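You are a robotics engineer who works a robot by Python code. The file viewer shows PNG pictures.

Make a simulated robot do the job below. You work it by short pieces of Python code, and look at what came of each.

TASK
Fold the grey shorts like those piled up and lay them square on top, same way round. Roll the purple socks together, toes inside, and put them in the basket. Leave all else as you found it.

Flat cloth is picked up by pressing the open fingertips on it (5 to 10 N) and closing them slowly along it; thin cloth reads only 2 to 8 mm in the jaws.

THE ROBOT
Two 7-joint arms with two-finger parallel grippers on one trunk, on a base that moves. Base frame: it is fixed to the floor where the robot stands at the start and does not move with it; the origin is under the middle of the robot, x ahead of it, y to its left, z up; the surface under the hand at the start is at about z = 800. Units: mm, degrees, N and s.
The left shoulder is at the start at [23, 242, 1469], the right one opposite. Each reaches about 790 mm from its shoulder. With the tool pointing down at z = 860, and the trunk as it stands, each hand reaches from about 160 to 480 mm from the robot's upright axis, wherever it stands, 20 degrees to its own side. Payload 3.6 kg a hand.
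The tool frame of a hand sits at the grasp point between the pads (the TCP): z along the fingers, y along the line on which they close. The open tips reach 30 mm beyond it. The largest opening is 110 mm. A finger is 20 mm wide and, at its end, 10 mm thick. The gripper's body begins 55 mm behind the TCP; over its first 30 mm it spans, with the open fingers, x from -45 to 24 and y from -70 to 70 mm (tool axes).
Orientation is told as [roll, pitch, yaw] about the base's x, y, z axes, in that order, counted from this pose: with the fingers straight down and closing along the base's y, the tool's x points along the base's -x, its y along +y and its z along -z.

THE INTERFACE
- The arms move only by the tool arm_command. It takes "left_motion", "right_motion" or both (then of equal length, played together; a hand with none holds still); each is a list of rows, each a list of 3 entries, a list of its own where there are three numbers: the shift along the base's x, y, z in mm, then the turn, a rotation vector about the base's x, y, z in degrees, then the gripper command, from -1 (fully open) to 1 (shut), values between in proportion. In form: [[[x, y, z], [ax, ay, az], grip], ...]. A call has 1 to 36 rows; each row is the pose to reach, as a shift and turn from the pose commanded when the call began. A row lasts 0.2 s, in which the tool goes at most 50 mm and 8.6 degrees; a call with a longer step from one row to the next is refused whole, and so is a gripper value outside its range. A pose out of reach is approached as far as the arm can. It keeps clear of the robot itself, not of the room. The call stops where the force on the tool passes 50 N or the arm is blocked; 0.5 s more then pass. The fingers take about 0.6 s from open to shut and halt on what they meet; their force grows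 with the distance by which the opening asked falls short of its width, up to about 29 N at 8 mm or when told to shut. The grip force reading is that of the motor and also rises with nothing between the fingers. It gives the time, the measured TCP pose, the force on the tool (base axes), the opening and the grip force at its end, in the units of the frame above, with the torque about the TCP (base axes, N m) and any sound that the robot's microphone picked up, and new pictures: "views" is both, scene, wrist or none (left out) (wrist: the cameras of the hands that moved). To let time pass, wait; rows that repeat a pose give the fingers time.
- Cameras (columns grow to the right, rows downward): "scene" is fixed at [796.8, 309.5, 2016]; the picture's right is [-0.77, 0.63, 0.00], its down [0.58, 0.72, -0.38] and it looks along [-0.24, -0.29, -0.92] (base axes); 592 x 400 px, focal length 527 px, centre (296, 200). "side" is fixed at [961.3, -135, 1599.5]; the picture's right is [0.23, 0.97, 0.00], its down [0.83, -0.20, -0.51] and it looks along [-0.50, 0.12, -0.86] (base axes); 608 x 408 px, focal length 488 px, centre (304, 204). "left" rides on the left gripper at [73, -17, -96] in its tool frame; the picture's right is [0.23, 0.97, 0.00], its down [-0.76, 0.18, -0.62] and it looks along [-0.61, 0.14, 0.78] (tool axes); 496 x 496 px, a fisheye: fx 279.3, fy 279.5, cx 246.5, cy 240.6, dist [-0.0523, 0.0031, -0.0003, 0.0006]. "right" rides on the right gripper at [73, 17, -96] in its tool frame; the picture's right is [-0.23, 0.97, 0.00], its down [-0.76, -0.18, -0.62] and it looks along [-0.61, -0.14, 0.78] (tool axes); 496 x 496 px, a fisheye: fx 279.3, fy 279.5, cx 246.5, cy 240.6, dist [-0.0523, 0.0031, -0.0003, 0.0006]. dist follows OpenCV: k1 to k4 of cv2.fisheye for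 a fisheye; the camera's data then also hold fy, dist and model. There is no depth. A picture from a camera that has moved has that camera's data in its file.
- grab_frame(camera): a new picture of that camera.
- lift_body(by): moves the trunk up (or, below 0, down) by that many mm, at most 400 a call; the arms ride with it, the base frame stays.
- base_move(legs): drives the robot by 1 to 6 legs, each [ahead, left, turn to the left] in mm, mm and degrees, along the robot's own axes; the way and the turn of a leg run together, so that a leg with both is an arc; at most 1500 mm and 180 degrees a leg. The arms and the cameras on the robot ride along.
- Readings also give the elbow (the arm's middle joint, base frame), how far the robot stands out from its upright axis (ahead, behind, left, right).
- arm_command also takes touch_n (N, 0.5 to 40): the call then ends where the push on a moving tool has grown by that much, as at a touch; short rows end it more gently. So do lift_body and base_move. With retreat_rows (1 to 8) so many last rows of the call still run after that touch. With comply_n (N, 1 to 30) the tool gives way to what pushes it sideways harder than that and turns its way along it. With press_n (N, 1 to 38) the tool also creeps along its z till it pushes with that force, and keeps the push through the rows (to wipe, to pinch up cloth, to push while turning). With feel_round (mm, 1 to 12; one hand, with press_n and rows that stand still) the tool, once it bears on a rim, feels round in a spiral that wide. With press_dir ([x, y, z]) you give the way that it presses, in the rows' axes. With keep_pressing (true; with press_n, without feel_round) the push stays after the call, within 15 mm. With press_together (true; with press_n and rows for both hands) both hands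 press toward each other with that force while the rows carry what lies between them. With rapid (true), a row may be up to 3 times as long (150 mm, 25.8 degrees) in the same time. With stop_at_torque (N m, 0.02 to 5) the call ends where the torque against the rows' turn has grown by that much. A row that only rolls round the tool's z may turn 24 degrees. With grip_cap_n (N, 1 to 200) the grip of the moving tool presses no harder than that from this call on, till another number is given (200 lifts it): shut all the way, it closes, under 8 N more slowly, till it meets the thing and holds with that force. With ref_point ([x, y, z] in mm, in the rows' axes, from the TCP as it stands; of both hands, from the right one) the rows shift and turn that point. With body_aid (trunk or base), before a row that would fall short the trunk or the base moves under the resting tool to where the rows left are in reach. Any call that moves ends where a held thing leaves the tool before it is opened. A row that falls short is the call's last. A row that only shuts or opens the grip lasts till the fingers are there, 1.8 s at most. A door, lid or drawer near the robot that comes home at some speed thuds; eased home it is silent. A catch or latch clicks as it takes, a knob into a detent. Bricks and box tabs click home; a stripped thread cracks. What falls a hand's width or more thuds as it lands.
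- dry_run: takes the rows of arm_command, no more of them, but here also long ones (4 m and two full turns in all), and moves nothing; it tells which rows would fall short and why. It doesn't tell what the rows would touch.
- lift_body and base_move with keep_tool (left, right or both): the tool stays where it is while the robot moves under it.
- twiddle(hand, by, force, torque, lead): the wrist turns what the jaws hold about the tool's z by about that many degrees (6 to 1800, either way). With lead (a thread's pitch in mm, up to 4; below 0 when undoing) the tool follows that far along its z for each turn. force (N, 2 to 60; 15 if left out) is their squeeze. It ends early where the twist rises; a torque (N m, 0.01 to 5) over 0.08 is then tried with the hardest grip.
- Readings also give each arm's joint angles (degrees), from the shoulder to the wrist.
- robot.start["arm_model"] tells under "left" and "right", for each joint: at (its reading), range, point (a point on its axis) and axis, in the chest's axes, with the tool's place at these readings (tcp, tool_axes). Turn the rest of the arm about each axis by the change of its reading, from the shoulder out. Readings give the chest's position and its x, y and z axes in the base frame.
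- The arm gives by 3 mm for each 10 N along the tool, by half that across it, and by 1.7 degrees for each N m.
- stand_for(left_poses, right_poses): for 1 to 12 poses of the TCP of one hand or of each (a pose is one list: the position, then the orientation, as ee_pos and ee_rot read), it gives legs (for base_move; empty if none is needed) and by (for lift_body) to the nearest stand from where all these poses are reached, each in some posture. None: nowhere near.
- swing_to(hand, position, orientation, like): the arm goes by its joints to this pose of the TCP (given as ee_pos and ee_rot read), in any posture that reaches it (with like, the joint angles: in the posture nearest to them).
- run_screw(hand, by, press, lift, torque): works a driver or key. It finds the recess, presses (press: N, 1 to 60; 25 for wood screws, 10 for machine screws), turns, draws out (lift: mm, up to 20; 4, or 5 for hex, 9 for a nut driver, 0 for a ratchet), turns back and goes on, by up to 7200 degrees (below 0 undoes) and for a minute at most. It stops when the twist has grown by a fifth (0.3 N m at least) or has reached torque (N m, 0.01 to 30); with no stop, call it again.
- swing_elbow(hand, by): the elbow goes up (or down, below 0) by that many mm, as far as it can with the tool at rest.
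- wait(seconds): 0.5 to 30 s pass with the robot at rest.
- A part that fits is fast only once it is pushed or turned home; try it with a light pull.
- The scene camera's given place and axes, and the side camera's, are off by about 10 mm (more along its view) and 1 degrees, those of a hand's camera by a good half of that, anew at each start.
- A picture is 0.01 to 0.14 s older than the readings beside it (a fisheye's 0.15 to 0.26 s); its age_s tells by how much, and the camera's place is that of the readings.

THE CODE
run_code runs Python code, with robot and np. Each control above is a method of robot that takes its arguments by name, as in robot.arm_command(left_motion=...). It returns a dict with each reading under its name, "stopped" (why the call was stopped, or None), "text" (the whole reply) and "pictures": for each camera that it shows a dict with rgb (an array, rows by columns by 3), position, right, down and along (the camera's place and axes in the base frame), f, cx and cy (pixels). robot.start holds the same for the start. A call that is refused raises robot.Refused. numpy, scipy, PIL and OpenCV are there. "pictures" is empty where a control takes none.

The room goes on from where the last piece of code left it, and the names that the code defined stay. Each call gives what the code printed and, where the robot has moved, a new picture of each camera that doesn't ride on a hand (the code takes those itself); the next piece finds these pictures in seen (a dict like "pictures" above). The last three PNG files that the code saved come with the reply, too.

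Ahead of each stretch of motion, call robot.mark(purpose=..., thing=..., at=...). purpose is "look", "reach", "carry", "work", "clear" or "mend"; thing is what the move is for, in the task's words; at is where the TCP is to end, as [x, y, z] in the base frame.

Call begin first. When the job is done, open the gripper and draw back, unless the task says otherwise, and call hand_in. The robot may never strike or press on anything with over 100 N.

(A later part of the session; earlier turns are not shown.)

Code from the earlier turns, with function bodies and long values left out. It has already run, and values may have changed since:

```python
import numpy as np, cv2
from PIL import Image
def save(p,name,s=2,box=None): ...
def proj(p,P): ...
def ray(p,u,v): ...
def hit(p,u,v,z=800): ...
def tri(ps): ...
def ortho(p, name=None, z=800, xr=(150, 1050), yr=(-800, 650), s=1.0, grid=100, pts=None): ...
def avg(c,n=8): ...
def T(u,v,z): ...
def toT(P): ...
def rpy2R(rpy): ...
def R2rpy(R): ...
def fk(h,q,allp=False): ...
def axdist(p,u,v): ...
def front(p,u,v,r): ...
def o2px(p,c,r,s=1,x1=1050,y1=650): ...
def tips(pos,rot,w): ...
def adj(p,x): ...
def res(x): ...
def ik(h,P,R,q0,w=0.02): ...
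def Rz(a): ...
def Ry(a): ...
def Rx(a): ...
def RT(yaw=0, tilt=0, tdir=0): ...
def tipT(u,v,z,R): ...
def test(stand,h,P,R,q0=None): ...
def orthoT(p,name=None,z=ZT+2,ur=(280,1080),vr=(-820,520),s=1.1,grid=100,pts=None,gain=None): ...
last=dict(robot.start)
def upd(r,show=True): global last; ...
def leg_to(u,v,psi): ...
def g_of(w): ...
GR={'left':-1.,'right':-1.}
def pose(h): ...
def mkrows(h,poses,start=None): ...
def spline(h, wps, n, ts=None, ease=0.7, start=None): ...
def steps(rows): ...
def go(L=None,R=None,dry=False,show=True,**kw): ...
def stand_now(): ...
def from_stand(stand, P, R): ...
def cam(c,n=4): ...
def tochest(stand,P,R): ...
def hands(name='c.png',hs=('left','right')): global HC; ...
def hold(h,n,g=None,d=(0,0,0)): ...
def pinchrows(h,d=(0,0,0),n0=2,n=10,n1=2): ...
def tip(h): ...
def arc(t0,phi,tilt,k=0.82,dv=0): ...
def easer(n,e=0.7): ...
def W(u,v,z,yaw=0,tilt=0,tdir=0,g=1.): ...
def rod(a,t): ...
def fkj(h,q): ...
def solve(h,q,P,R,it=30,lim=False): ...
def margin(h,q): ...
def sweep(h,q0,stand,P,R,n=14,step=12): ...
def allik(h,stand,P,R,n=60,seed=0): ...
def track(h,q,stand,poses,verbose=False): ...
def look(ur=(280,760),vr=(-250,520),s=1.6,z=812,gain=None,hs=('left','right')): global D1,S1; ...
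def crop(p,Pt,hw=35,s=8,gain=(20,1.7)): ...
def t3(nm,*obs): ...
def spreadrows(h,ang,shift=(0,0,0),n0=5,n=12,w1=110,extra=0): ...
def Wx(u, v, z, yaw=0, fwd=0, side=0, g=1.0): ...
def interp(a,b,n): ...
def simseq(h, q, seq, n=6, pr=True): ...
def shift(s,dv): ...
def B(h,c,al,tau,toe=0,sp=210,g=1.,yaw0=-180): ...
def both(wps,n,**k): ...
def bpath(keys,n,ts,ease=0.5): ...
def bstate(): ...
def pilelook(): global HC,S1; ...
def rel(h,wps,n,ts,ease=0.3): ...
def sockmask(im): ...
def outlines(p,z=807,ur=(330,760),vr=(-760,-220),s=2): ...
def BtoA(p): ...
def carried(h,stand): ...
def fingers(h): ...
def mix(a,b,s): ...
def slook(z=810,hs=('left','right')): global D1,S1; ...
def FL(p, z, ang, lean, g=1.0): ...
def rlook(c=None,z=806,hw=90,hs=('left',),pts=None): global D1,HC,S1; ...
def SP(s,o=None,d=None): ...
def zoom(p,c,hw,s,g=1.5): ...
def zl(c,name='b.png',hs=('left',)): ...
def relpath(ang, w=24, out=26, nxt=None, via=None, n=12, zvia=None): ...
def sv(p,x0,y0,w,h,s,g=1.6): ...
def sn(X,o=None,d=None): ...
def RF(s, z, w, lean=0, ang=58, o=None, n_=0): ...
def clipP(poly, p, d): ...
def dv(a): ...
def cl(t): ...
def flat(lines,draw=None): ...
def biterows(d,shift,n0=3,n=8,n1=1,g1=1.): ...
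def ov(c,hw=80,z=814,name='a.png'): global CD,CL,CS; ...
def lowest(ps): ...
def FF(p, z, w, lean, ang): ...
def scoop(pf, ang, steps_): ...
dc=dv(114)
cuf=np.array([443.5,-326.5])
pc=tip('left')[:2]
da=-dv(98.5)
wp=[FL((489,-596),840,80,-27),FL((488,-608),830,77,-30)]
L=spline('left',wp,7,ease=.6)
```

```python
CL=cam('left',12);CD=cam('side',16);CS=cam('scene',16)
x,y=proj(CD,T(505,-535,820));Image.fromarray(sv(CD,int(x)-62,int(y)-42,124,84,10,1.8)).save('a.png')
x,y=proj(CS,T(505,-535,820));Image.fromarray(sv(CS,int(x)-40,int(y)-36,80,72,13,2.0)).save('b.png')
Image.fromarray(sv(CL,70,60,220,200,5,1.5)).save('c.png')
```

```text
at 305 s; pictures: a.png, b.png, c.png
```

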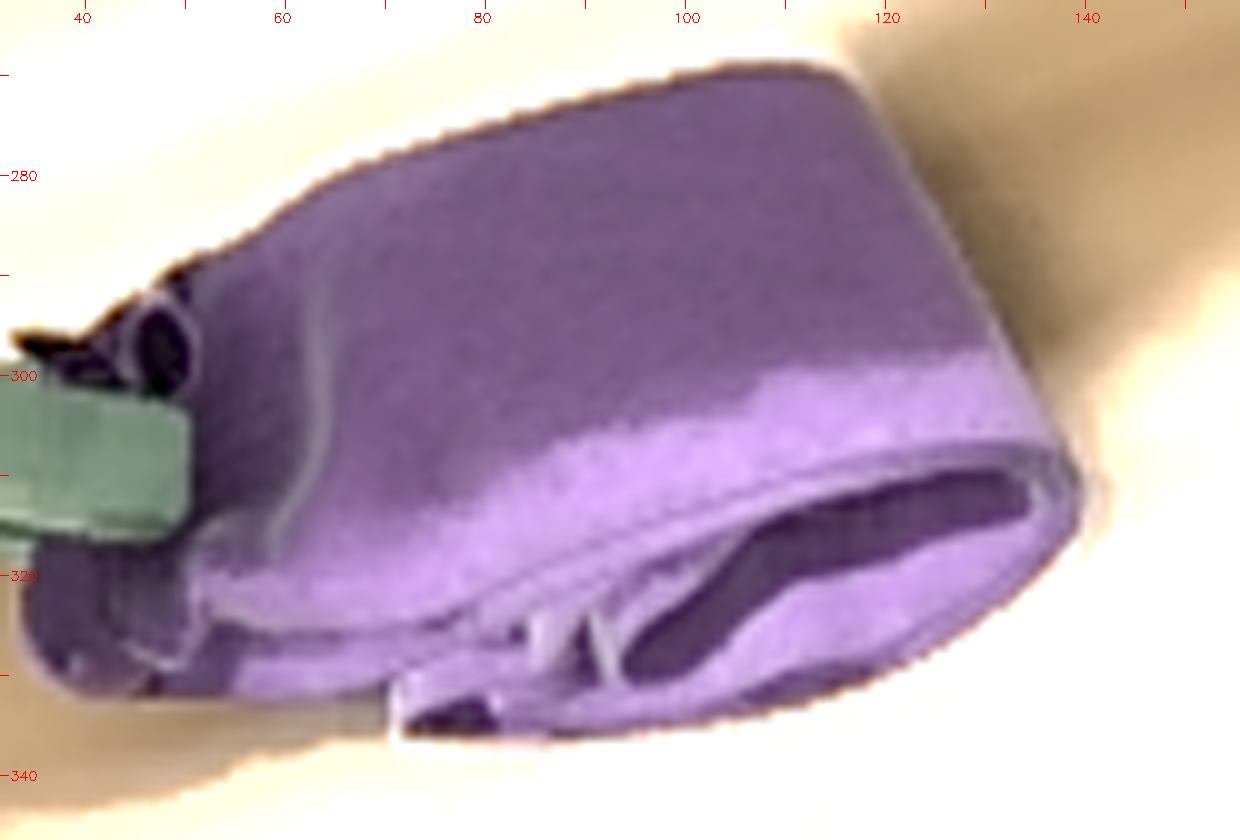

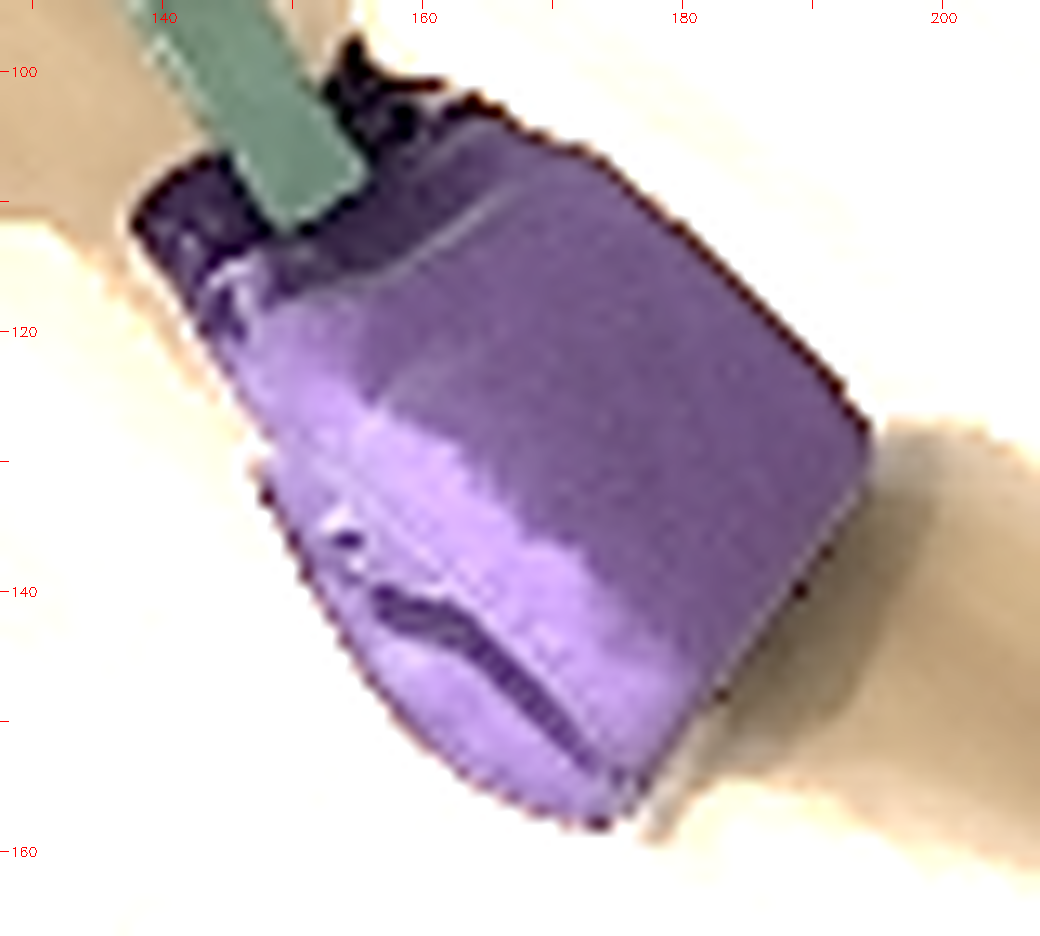

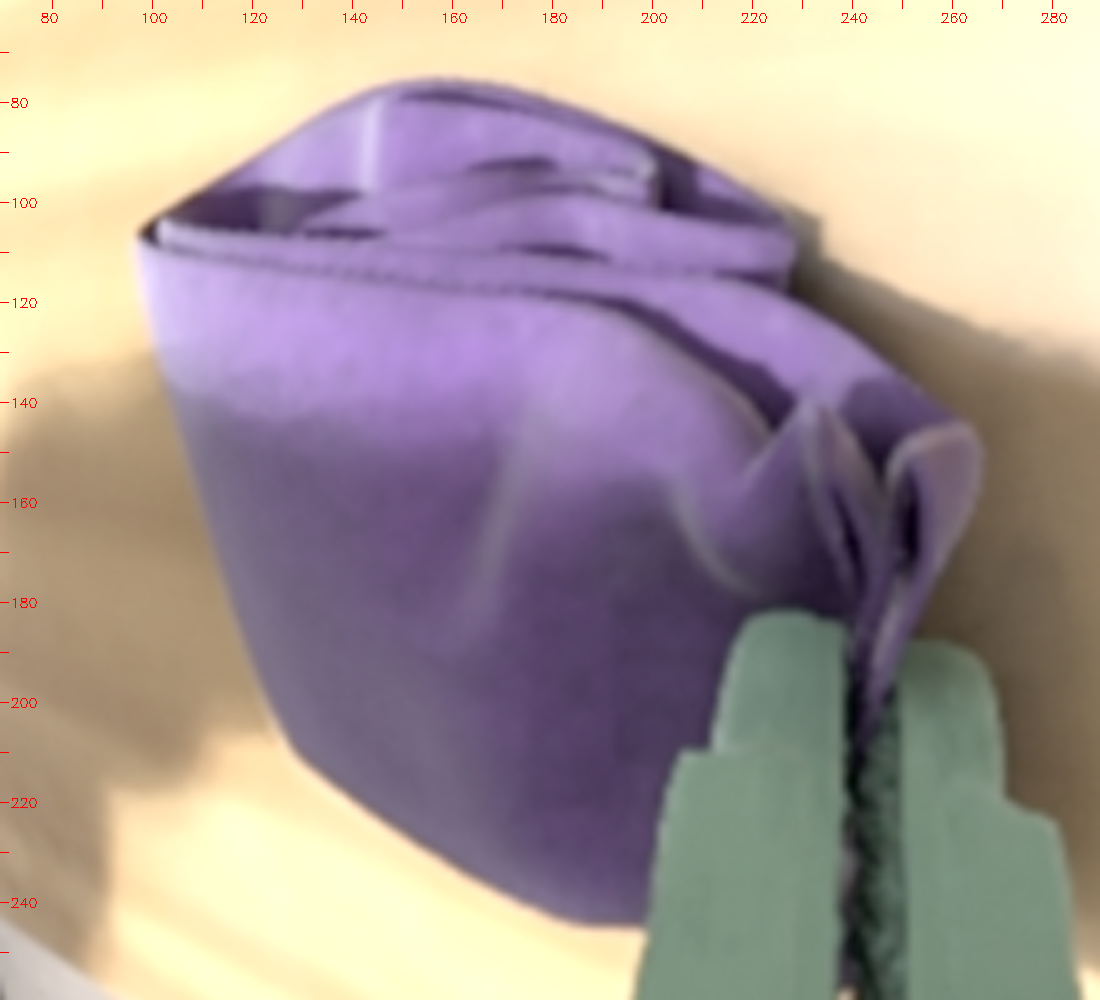

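```python
t3('front far',(CD,139,312),(CS,174,157),(CL,98,107));t3('front near',(CD,116,270),(CS,194,128),(CL,128,209))
t3('N3 far',(CD,71,333),(CS,147,131),(CL,228,108));t3('upper N3',(CD,85,326),(CS,153.5,134),(CL,200,95))
t3('ridge',(CD,63,300),(CS,161,112.5),(CL,171,165));t3('heel',(CD,112,333),(CS,157,149),(CL,156,76))
for z in(806,815,825,835): print(z,np.round(toT(hit(CD,62,281,z))),np.round(toT(hit(CS,173,106,z))),np.round(toT(hit(CL,185,244,z))))
```

```text
front far [ 548. -471.  825.] [3.  4.3 7.3]
front near [ 456. -488.  820.] [3.5 2.6 4.5]
N3 far [ 534. -583.  813.] [3.5 2.2 1.5]
upper N3 [ 536. -561.  815.] [6.1 2.6 8. ]
ridge [ 494. -569.  849.] [ 5.1  8.5 13.5]
heel [ 559. -525.  812.] [2.2 2.  0.7]
806 [ 430. -577.  806.] [ 438. -585.  806.] [ 426. -539.  806.]
815 [ 435. -575.  815.] [ 441. -579.  815.] [ 433. -547.  815.]
825 [ 441. -572.  825.] [ 444. -574.  825.] [ 442. -557.  825.]
835 [ 447. -569.  835.] [ 448. -568.  835.] [ 451. -566.  835.]
at 305 s; pictures: none, as the robot has not moved
```

```python
pf=tip('left')[:2]
L=[FL(pf+np.array([0,dv_]),z,77,l) for dv_,z,l in[(0,825,-32),(0,820,-34)]]
L+=[FF(pf+np.array([0,dv_]),z,w,l,77) for dv_,z,w,l in[(1,822,12,-32),(0,822,20,-28),(-1,824,28,-23)]]
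GR0=GR['left'];GR['left']=g_of(28)
L+=spline('left',[FF(pf+np.array([0,4]),850,46,-14,79),FL((494,-570),872,84,-7,g_of(85)),FL((497,-530),866,88,-3,-1.)],12,ts=[.28,.62,1],start=L[-1][:2]);GR['left']=GR0
go(L,dry=True)
robot.mark(purpose='reach',thing='purple socks',at=[float(x) for x in FL((497,-530),810,88,-3)[0]])
go(L)
print(tip('left'));ov((495,-545),hw=90,z=820);zl((495,-535,820),hs=('left','right'))
```

```text
{'left_motion': (np.float64(27.6), np.float64(5.0))} every row is in reach
t 309.2 stopped: None
  left T [ 497.  -531.6  895.9] rot [-3.2, 0.0, -169.3] F [-0.7, 0.0, 0.1] w 110.1 gf 0.0 q [68, 27, -80, 103, 104, -117, -50] elb [ 484. -252. 1088.]
  right T [ 334.6 -880.6  914.8] rot [-0.3, -0.1, 146.2] F [0.0, -0.1, -0.1] w 62.4 gf 0.1 q [97, 61, -114, 119, 102, -82, -70] elb [  111. -1032.  1212.]
  base [  62. -476.] -20.3 chest z 1225.5
  NOTE ["left joints allow a turn about the tool's z of: [130.0, -230.0]"]
[ 497.02215444 -529.89520349  865.94677707]
at 309 s; pictures: scene, side, a.png, c.png, b.png
```

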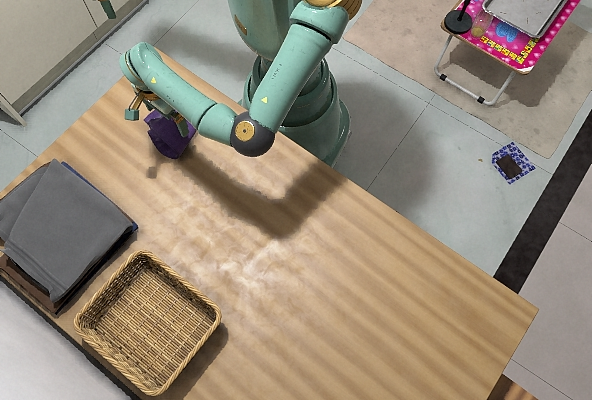

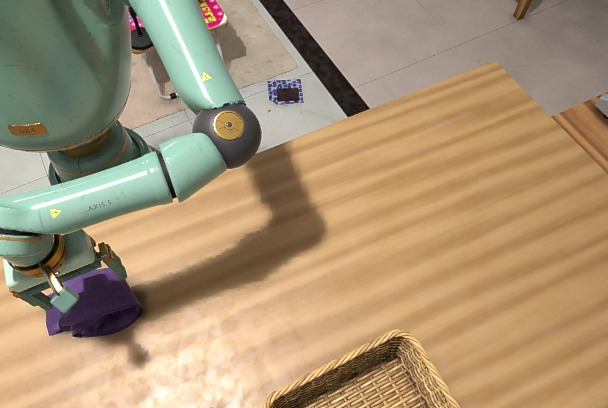

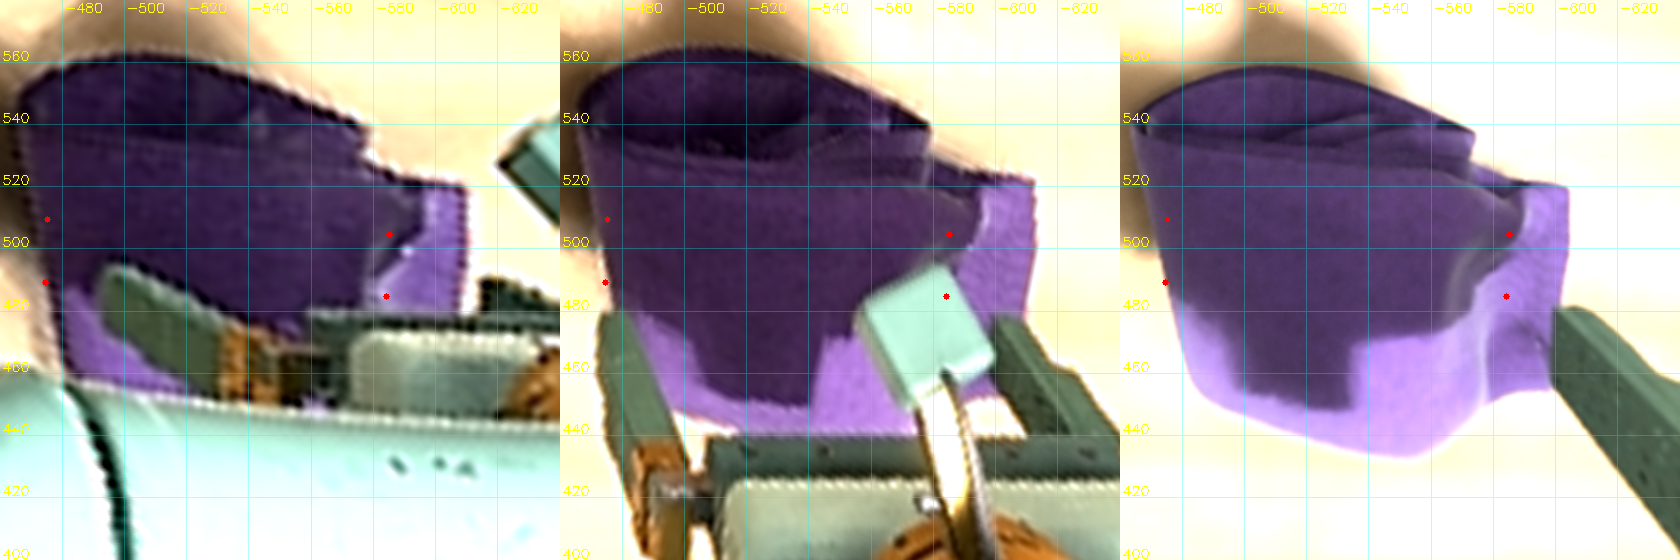

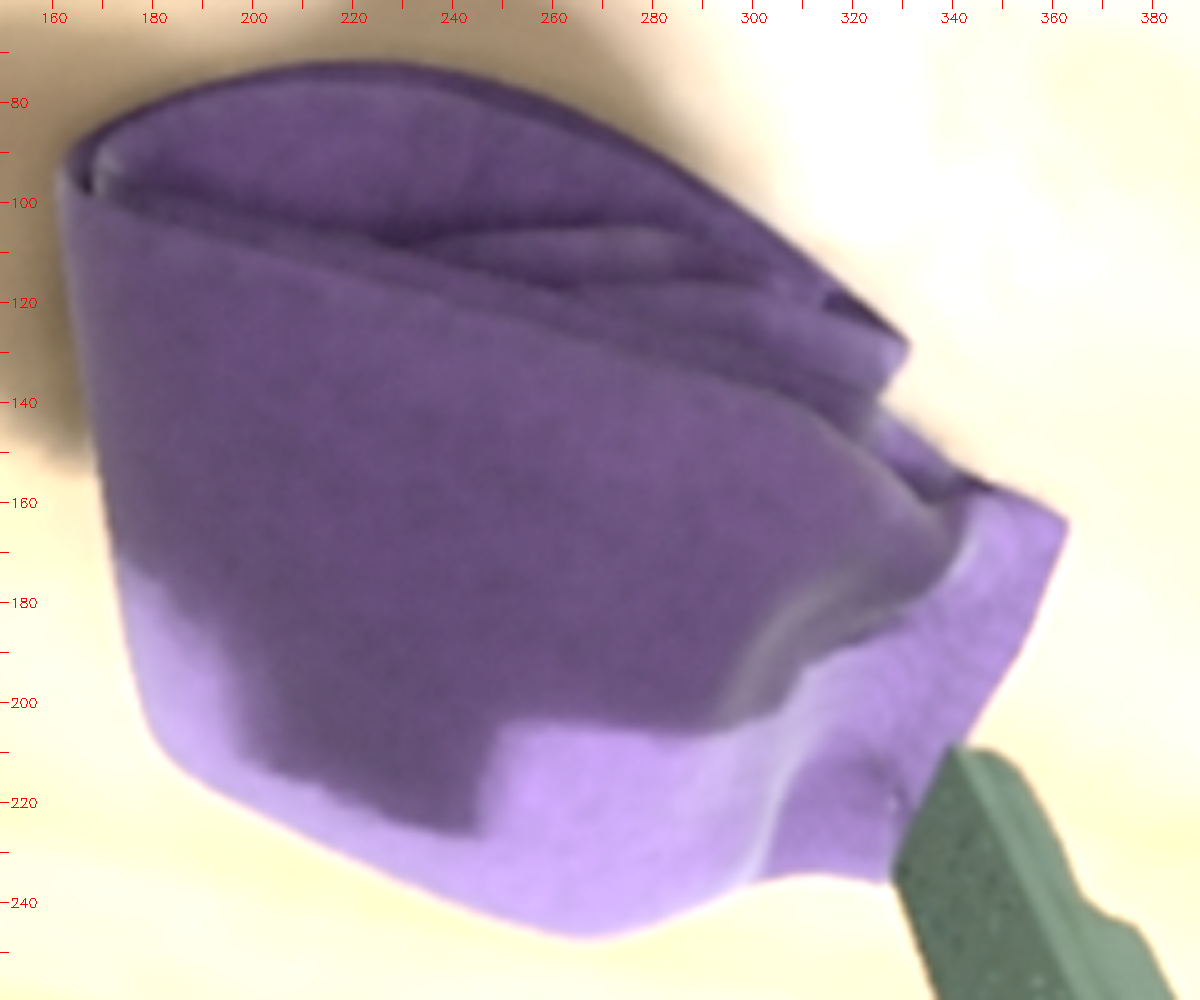

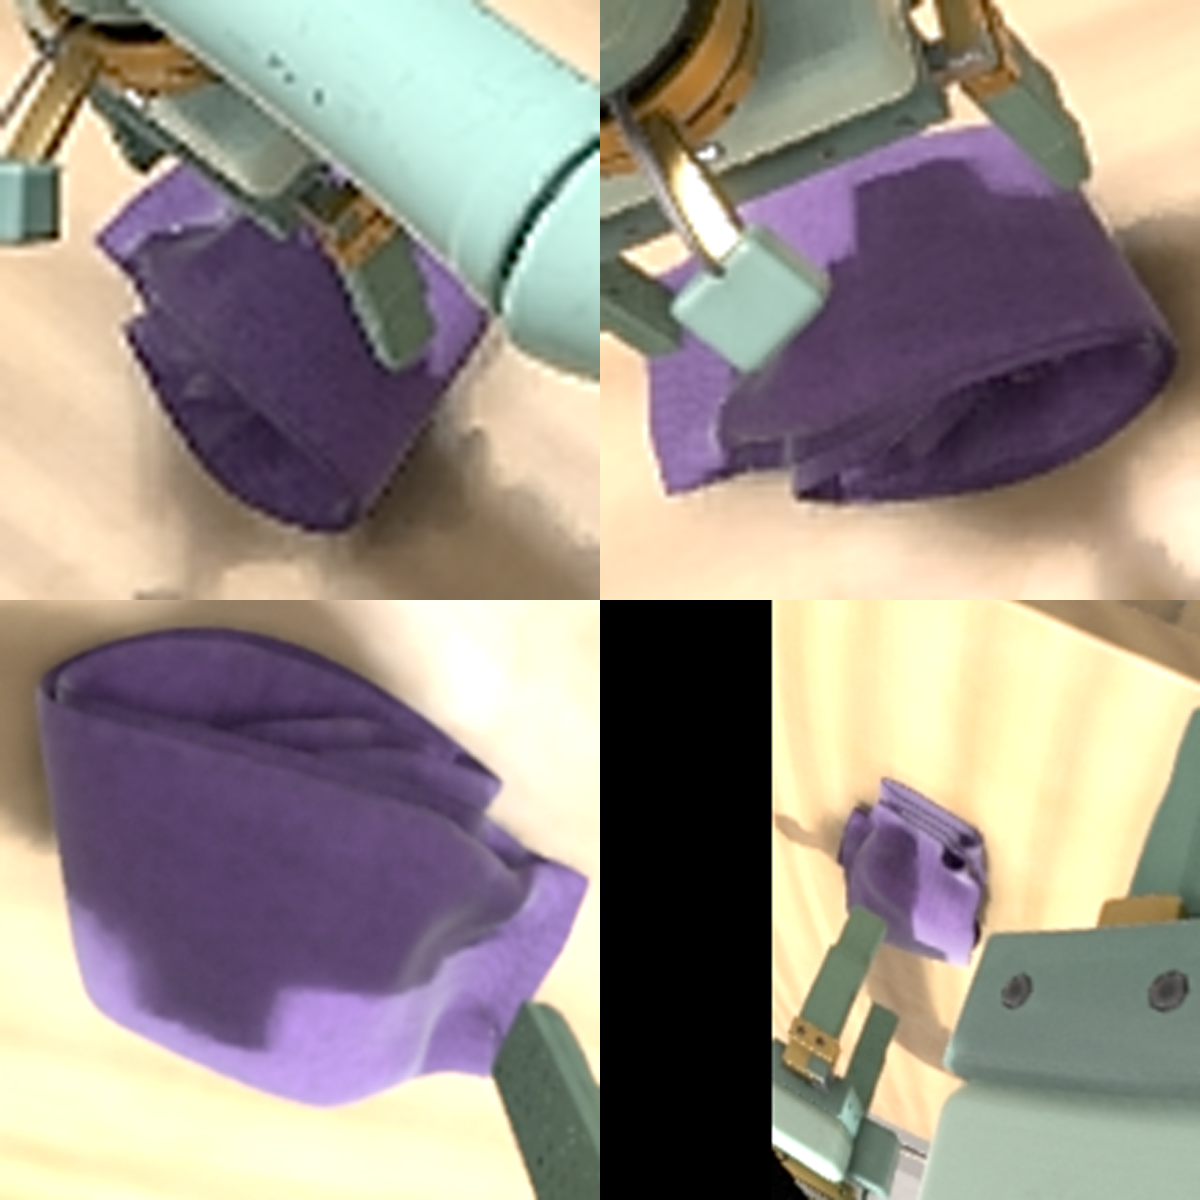

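```python
st=stand_now();qR=last['right_joint angles'];qL=last['left_joint angles']
seq=[(st,(*pose('right'),1.)),(st,FL((470,-680),875,78,-8)),(st,FL((486,-608),845,84,-8)),(st,FL((486,-608),804,84,-8)),(st,FL((486,-614),814,84,-50)),(st,FL((480,-660),810,82,-50))]
simseq('right',qR,seq)
print()
seq=[(st,(*pose('left'),1.)),(st,FL((497,-455),880,90,3)),(st,FL((497,-519),860,88,0)),(st,FL((497,-519),810,88,0)),(st,FL((497,-545),810,88,0))]
simseq('left',qL,seq)
CL=cam('left',8);CR=cam('right',8)
Image.fromarray(np.asarray(orthoT(CL,None,z=807,ur=(420,580),vr=(-640,-450),s=5,grid=20,gain=(0,1.5)))).save('a.png')
x,y=proj(CR,T(490,-570,815));Image.fromarray(sv(CR,int(x)-45,int(y)-40,90,80,11,1.3)).save('b.png')
```

```text
right (27, [82, 24, -94, 96, 104, -88, -90], [271, -920, 1144])
    right (34, [78, 11, -95, 85, 101, -87, -93], [303, -858, 1121])
    right (33, [73, 10, -96, 80, 97, -83, -97], [298, -848, 1097])
    right (31, [44, 19, -54, 75, 110, -80, -141], [195, -869, 992])
    right (31, [36, 18, -39, 76, 107, -92, -141], [170, -861, 973])

    left (26, [63, 45, -74, 118, 101, -110, -56], [464, -156, 1095])
    left (28, [65, 31, -78, 106, 100, -113, -53], [478, -230, 1080])
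    left (39, [59, 29, -77, 100, 91, -108, -60], [462, -232, 1052])
    left (44, [60, 25, -78, 96, 91, -108, -59], [464, -258, 1051])
at 309 s; pictures: a.png, b.png
```

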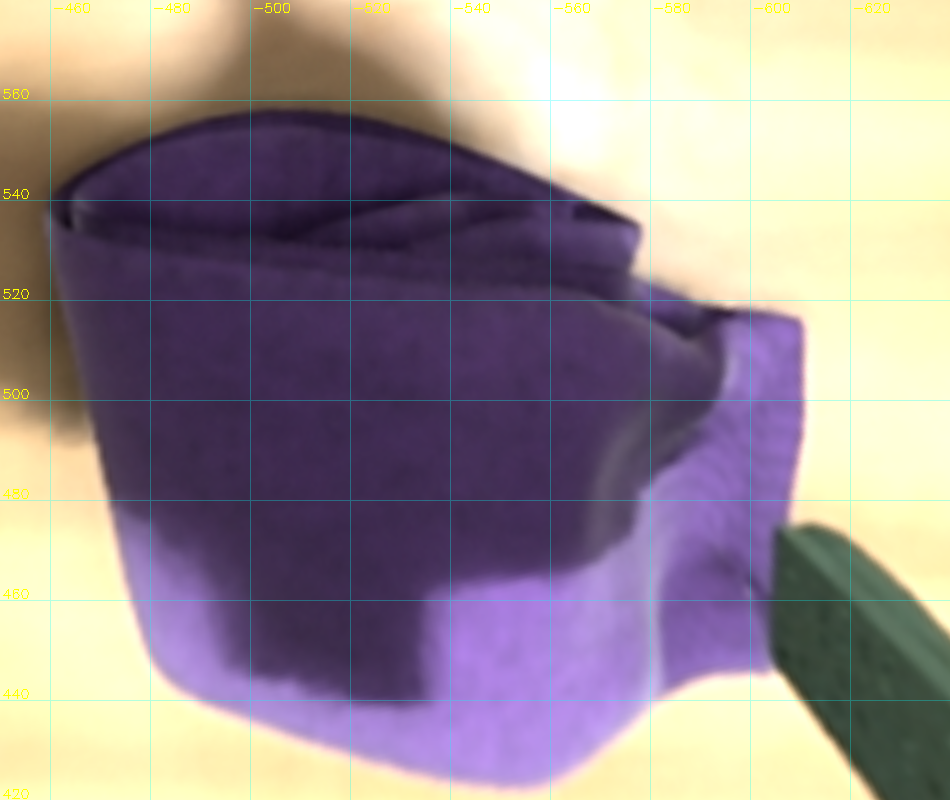

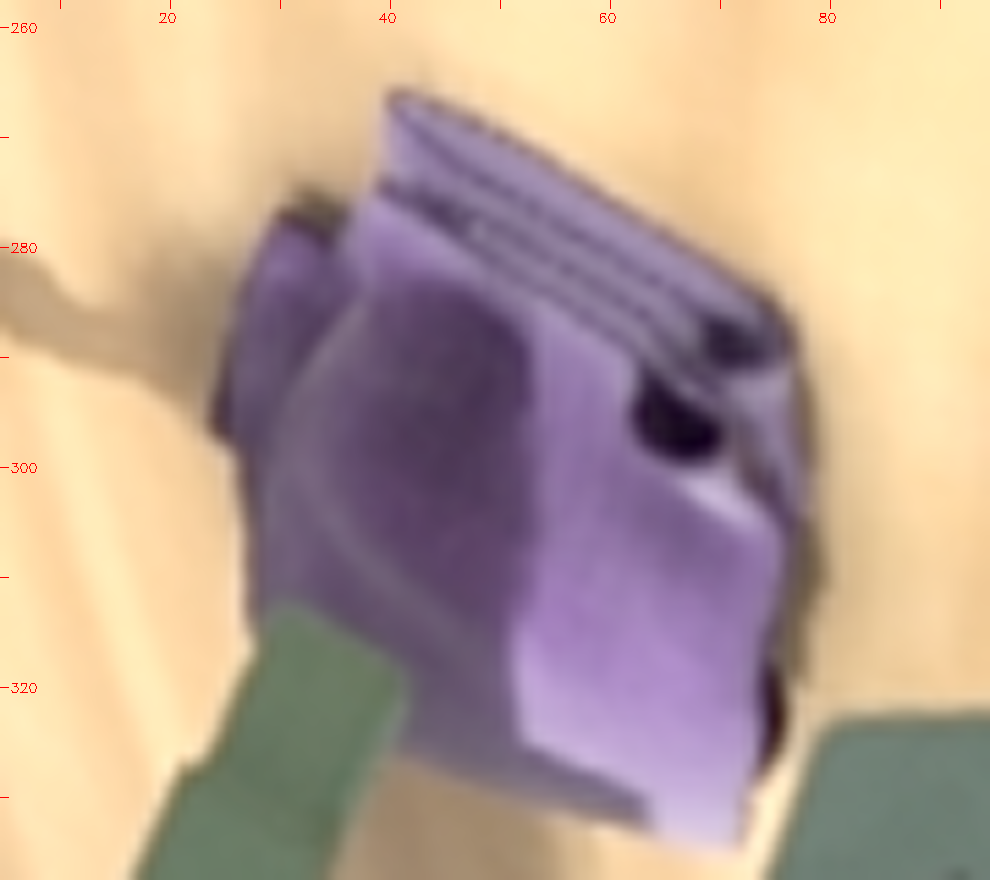

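```python
AR=85;cufR=np.array([484.,-609.])
R_=spline('right',[FL((430,-730),880,66,-5,g_of(50)),FL(cufR,842,AR,-8,g_of(42))],14,ts=[.55,1])
L=spline('left',[FL((497,-452),874,89,2,-1.)],8);L+=[L[-1]]*6
go(L,R_,dry=True)
robot.mark(purpose='reach',thing='purple socks',at=[float(x) for x in FL(cufR,804,AR,-8)[0]])
go(L,R_)
CR=cam('right',6)
Image.fromarray(np.asarray(orthoT(CR,None,z=808,ur=(420,580),vr=(-660,-470),s=5,grid=20,gain=(0,1.5),pts=np.array(fingers('right'))))).save('a.png')
hands()
```

```text
{'left_motion': (np.float64(13.5), np.float64(0.9)), 'right_motion': (np.float64(29.6), np.float64(4.1))} every row is in reach
t 312.9 stopped: None
  left T [ 497.3 -450.7  904. ] rot [1.9, 0.1, -168.0] F [-0.3, 0.0, 0.0] w 110.1 gf 0.1 q [62, 44, -73, 117, 100, -111, -57] elb [ 461. -157. 1091.]
  right T [ 483.9 -613.2  871.8] rot [-8.1, 0.1, -172.1] F [-0.1, -0.1, -0.1] w 41.3 gf 0.0 q [84, 10, -104, 85, 104, -78, -96] elb [ 312. -858. 1148.]
  base [  62. -476.] -20.3 chest z 1225.7
  NOTE ["left joints allow a turn about the tool's z of: [120.0, -230.0]", "right joints allow a turn about the tool's z of: [290.0, -80.0]"]
at 313 s; pictures: scene, side, a.png, c.png
```

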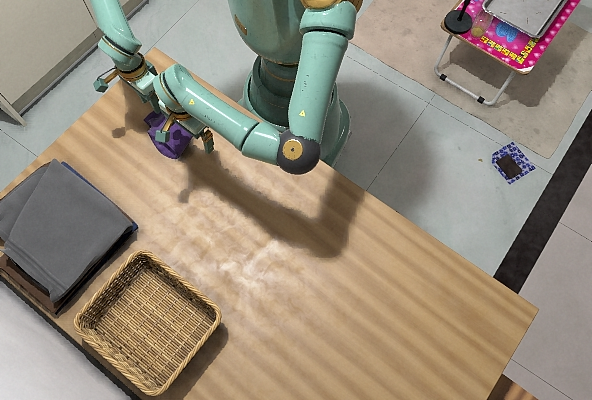

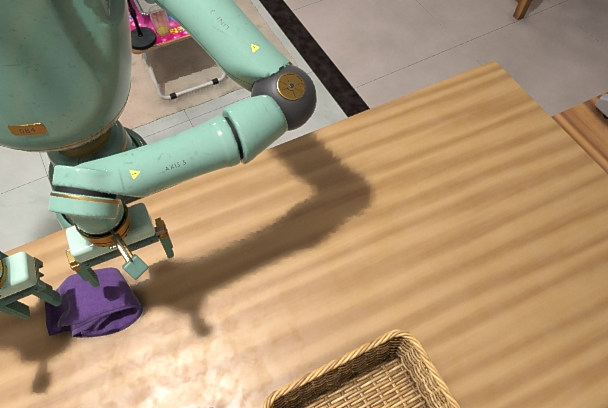

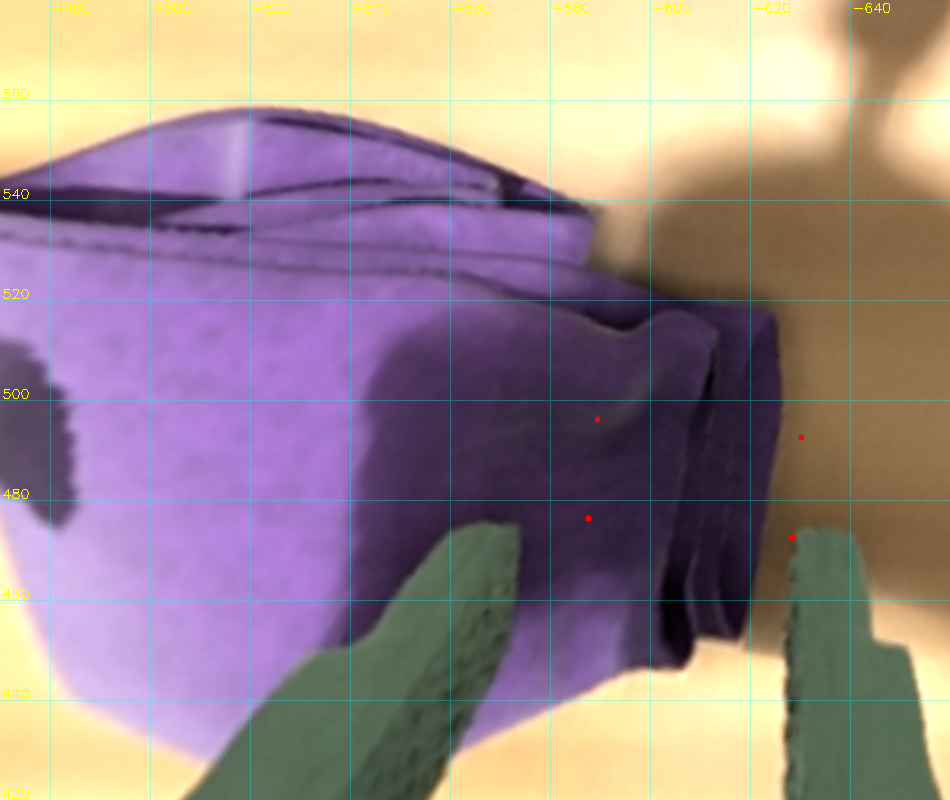

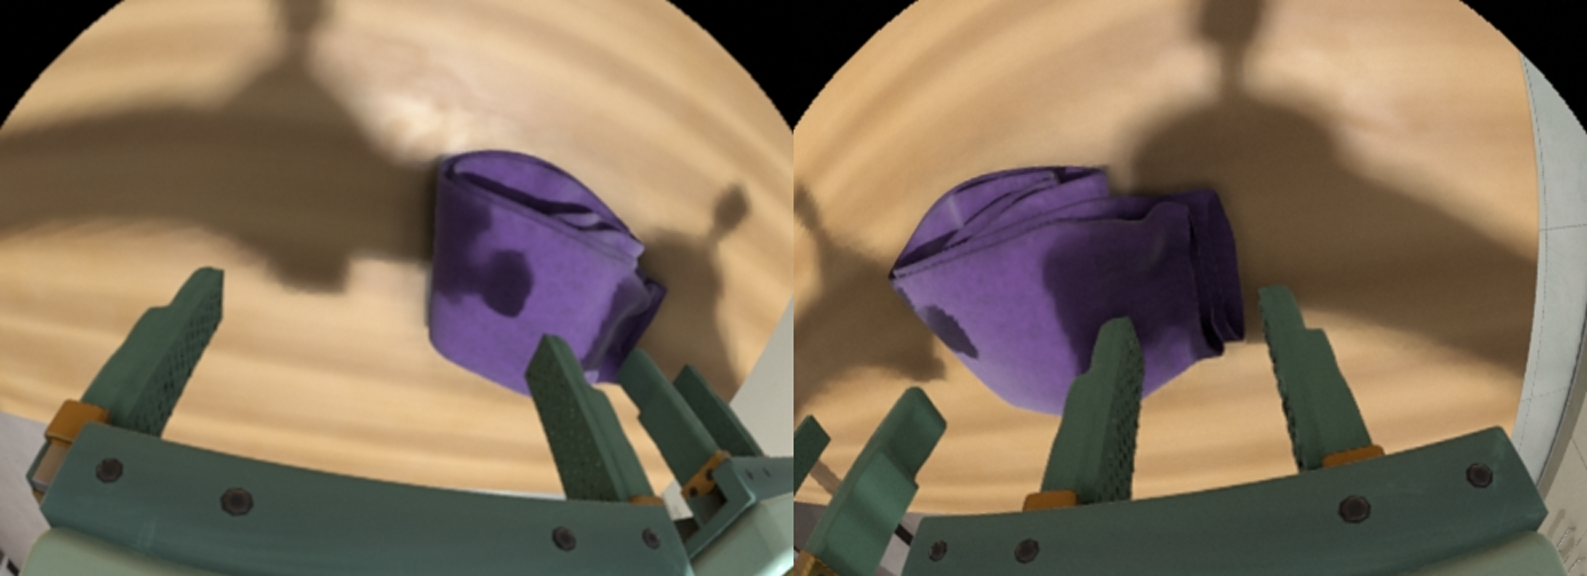

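```python
def biterowsH(h,d,shift,n0=3,n=8,n1=2):
    P,R=pose(h);g0=GR[h];D=T(d[0],d[1],0)*shift
    out=[(P,R,g0)]*(n0-1)+[(P+D/n*.8,R,g0)]
    out+=[(P+D*min(1,(i+1.8)/(n+.8)),R,g0+(1-g0)*(i+1)/n) for i in range(n)]
    return out+[(P+D,R,1.)]*n1
go(R=spline('right',[FL((484,-615),808,AR,-6,g_of(48))],5))
go(R=biterowsH('right',dv(AR),20),press_n=6,press_dir=[0,0,-1])
print(tip('right'))
CR=cam('right',8);Image.fromarray(sv(CR,130,80,200,190,5,1.6)).save('a.png');zl((490,-560,820),hs=('left',))
```

```text
t 314.4 stopped: None
  left T [ 497.3 -450.7  904. ] rot [1.9, 0.1, -168.0] F [-0.4, -0.2, 0.1] w 110.1 gf 0.1 q [62, 44, -73, 117, 100, -111, -57] elb [ 461. -157. 1091.]
  right T [ 483.8 -618.8  838.3] rot [-5.9, 0.1, -171.9] F [0.0, -0.2, 0.3] w 47.4 gf 0.0 q [80, 9, -105, 81, 101, -77, -98] elb [ 310. -848. 1130.]
  base [  62. -476.] -20.3 chest z 1225.8
  NOTE ["right joints allow a turn about the tool's z of: [290.0, -70.0]"]
t 317.2 stopped: None
  left T [ 496.9 -450.9  904.1] rot [1.9, 0.1, -168.0] F [-0.1, -0.4, 0.2] w 110.1 gf 0.0 q [62, 44, -73, 117, 100, -111, -57] elb [ 461. -157. 1091.]
  right T [ 485.9 -599.1  834.6] rot [-5.9, 0.1, -171.7] F [0.0, -2.0, 6.0] w 4.2 gf 29.0 q [80, 6, -105, 78, 101, -78, -97] elb [ 316. -831. 1125.]
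  base [  62. -476.] -20.3 chest z 1225.8
  NOTE ["right joints allow a turn about the tool's z of: [290.0, -70.0]"]
[ 486.1645787  -596.04226642  804.75896094]
at 317 s; pictures: scene, side, a.png, b.png
```

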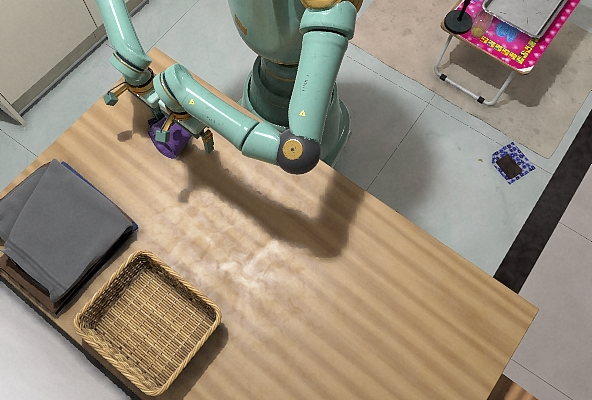

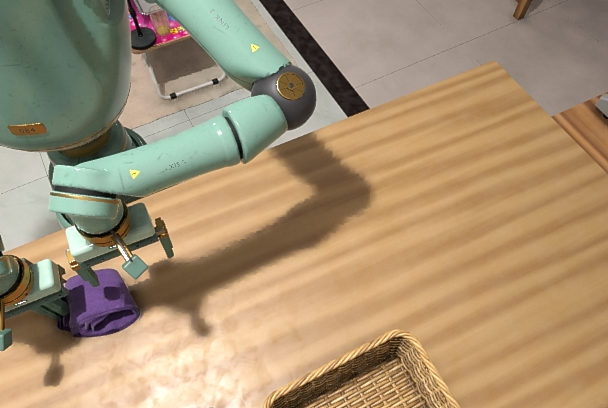

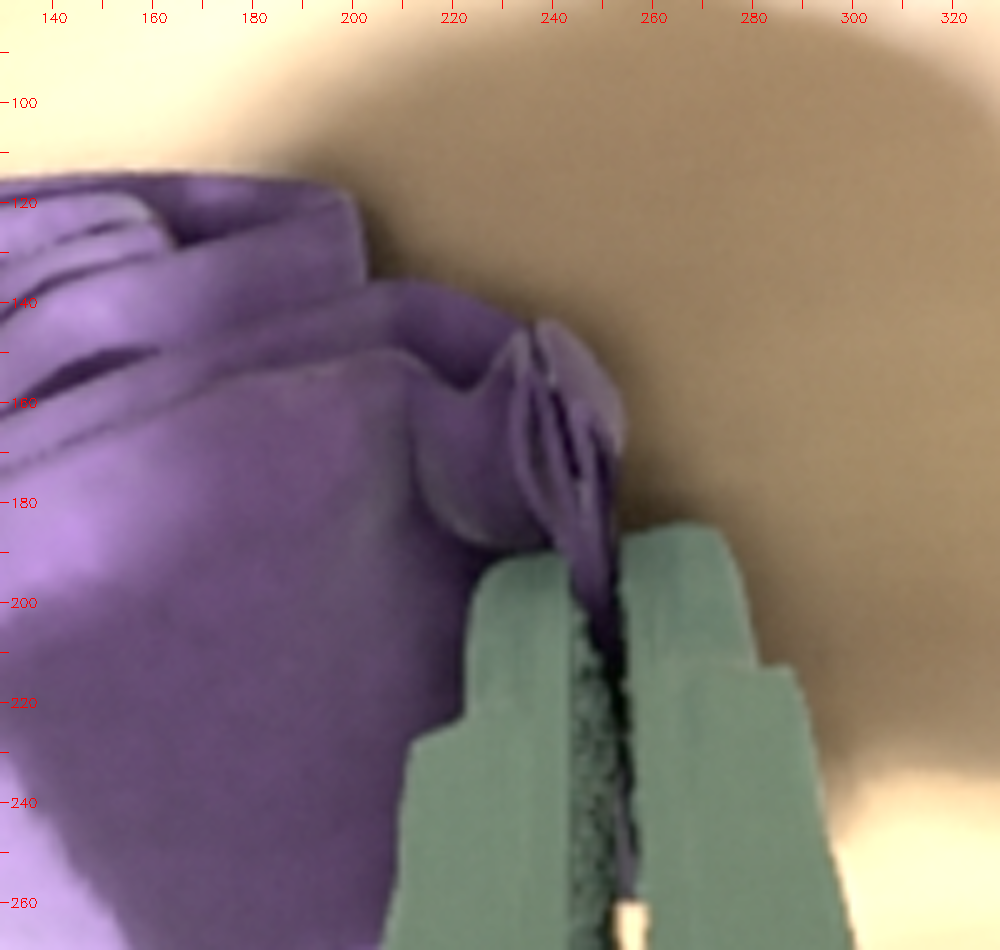

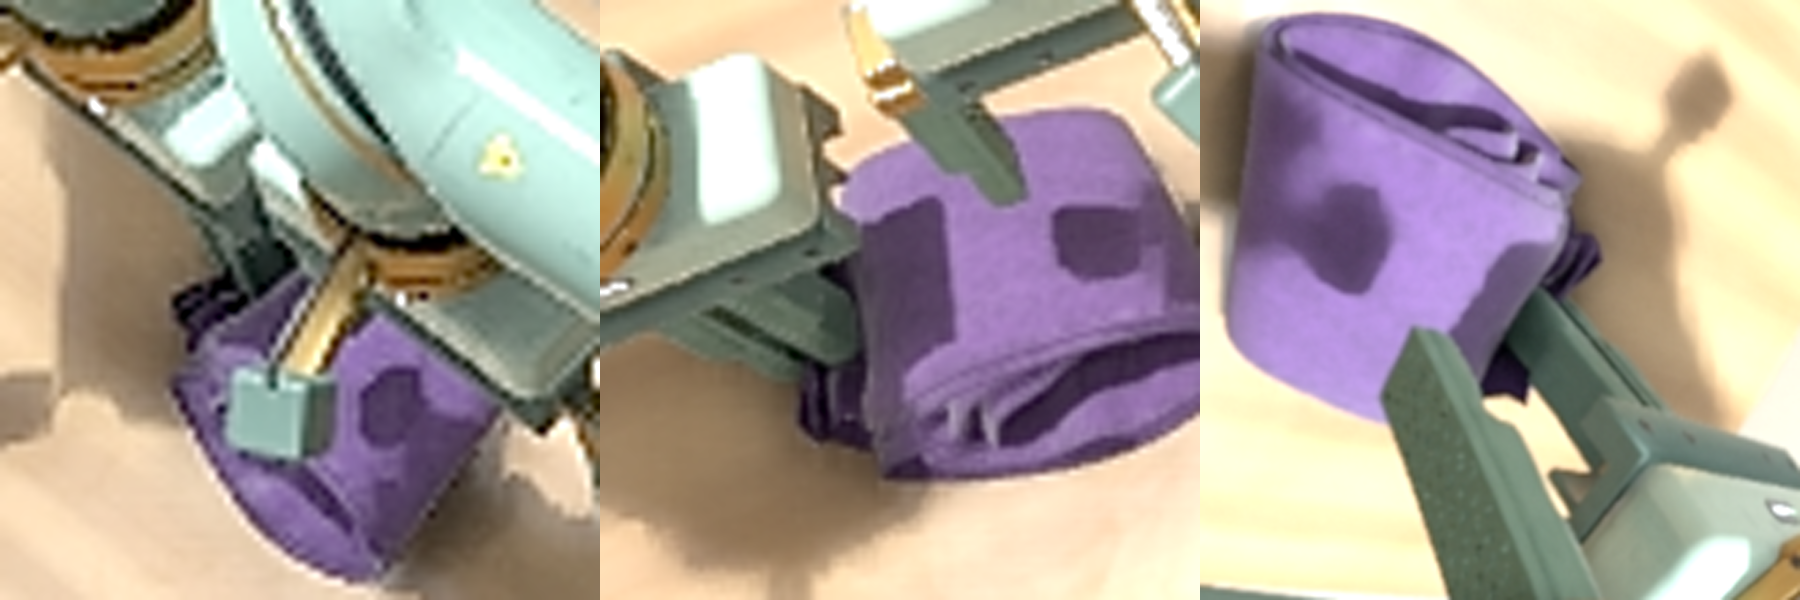

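```python
R_=spline('right',[FL((486,-606),814,AR,-25),FL((485,-622),820,AR,-50)],10,ease=.6);R_+=[R_[-1]]*2
L=[(*pose('left'),-1.)]*4+spline('left',[FL((495,-523),866,88,1,-1.)],8)
GR0=dict(GR)
R_+=spline('right',[FL((484,-626),813,AR,-50)],8,start=R_[-1][:2])
L+=spline('left',[FL((495,-523),812,88,1,-1.)],8,start=L[-1][:2])
def body(ps,w=70): 
    P,R=ps[:2];return np.array([toT(P+R@np.array([x,y,z])) for x in(-45,24) for y in(-w,w) for z in(-55,-85)])
print([round(body(a,80)[:,1].min()-body(b)[:,1].max()) for a,b in zip(L,R_)],[round(lowest(x)) for x in R_[-3:]])
go(L,R_,dry=True)
robot.mark(purpose='work',thing='purple socks',at=[float(x) for x in L[-1][0]])
go(L,R_)
print(tip('left'),tip('right'));ov((495,-545),hw=90,z=820);zl((495,-535,820),hs=('left','right'))
```

```text
[7, 16, 26, 39, 47, 53, 56, 56, 54, 49, 41, 36, 36, 37, 37, 38, 38, 39, 40, 40] [815, 814, 814]
{'left_motion': (np.float64(12.0), np.float64(0.2)), 'right_motion': (np.float64(5.9), np.float64(5.7))} every row is in reach
t 321.6 stopped: None
  left T [ 495.5 -522.4  842.1] rot [1.2, 0.0, -168.5] F [-0.7, -0.3, 1.0] w 110.1 gf 0.0 q [58, 29, -76, 101, 91, -108, -59] elb [ 461. -232. 1048.]
  right T [ 481.5 -648.   829.7] rot [-49.8, 0.0, -171.9] F [0.0, 0.6, 0.8] w 3.8 gf 29.2 q [57, 25, -78, 75, 125, -63, -151] elb [ 218. -908. 1041.]
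  base [  62. -476.] -20.3 chest z 1224.4
  NOTE ["left joints allow a turn about the tool's z of: [110.0, -230.0]", "right joints allow a turn about the tool's z of: [350.0, -20.0]"]
[ 495.47477054 -523.02693444  812.1065795 ] [ 483.45949447 -625.16064341  810.33626937]
at 322 s; pictures: scene, side, a.png, c.png, b.png
```

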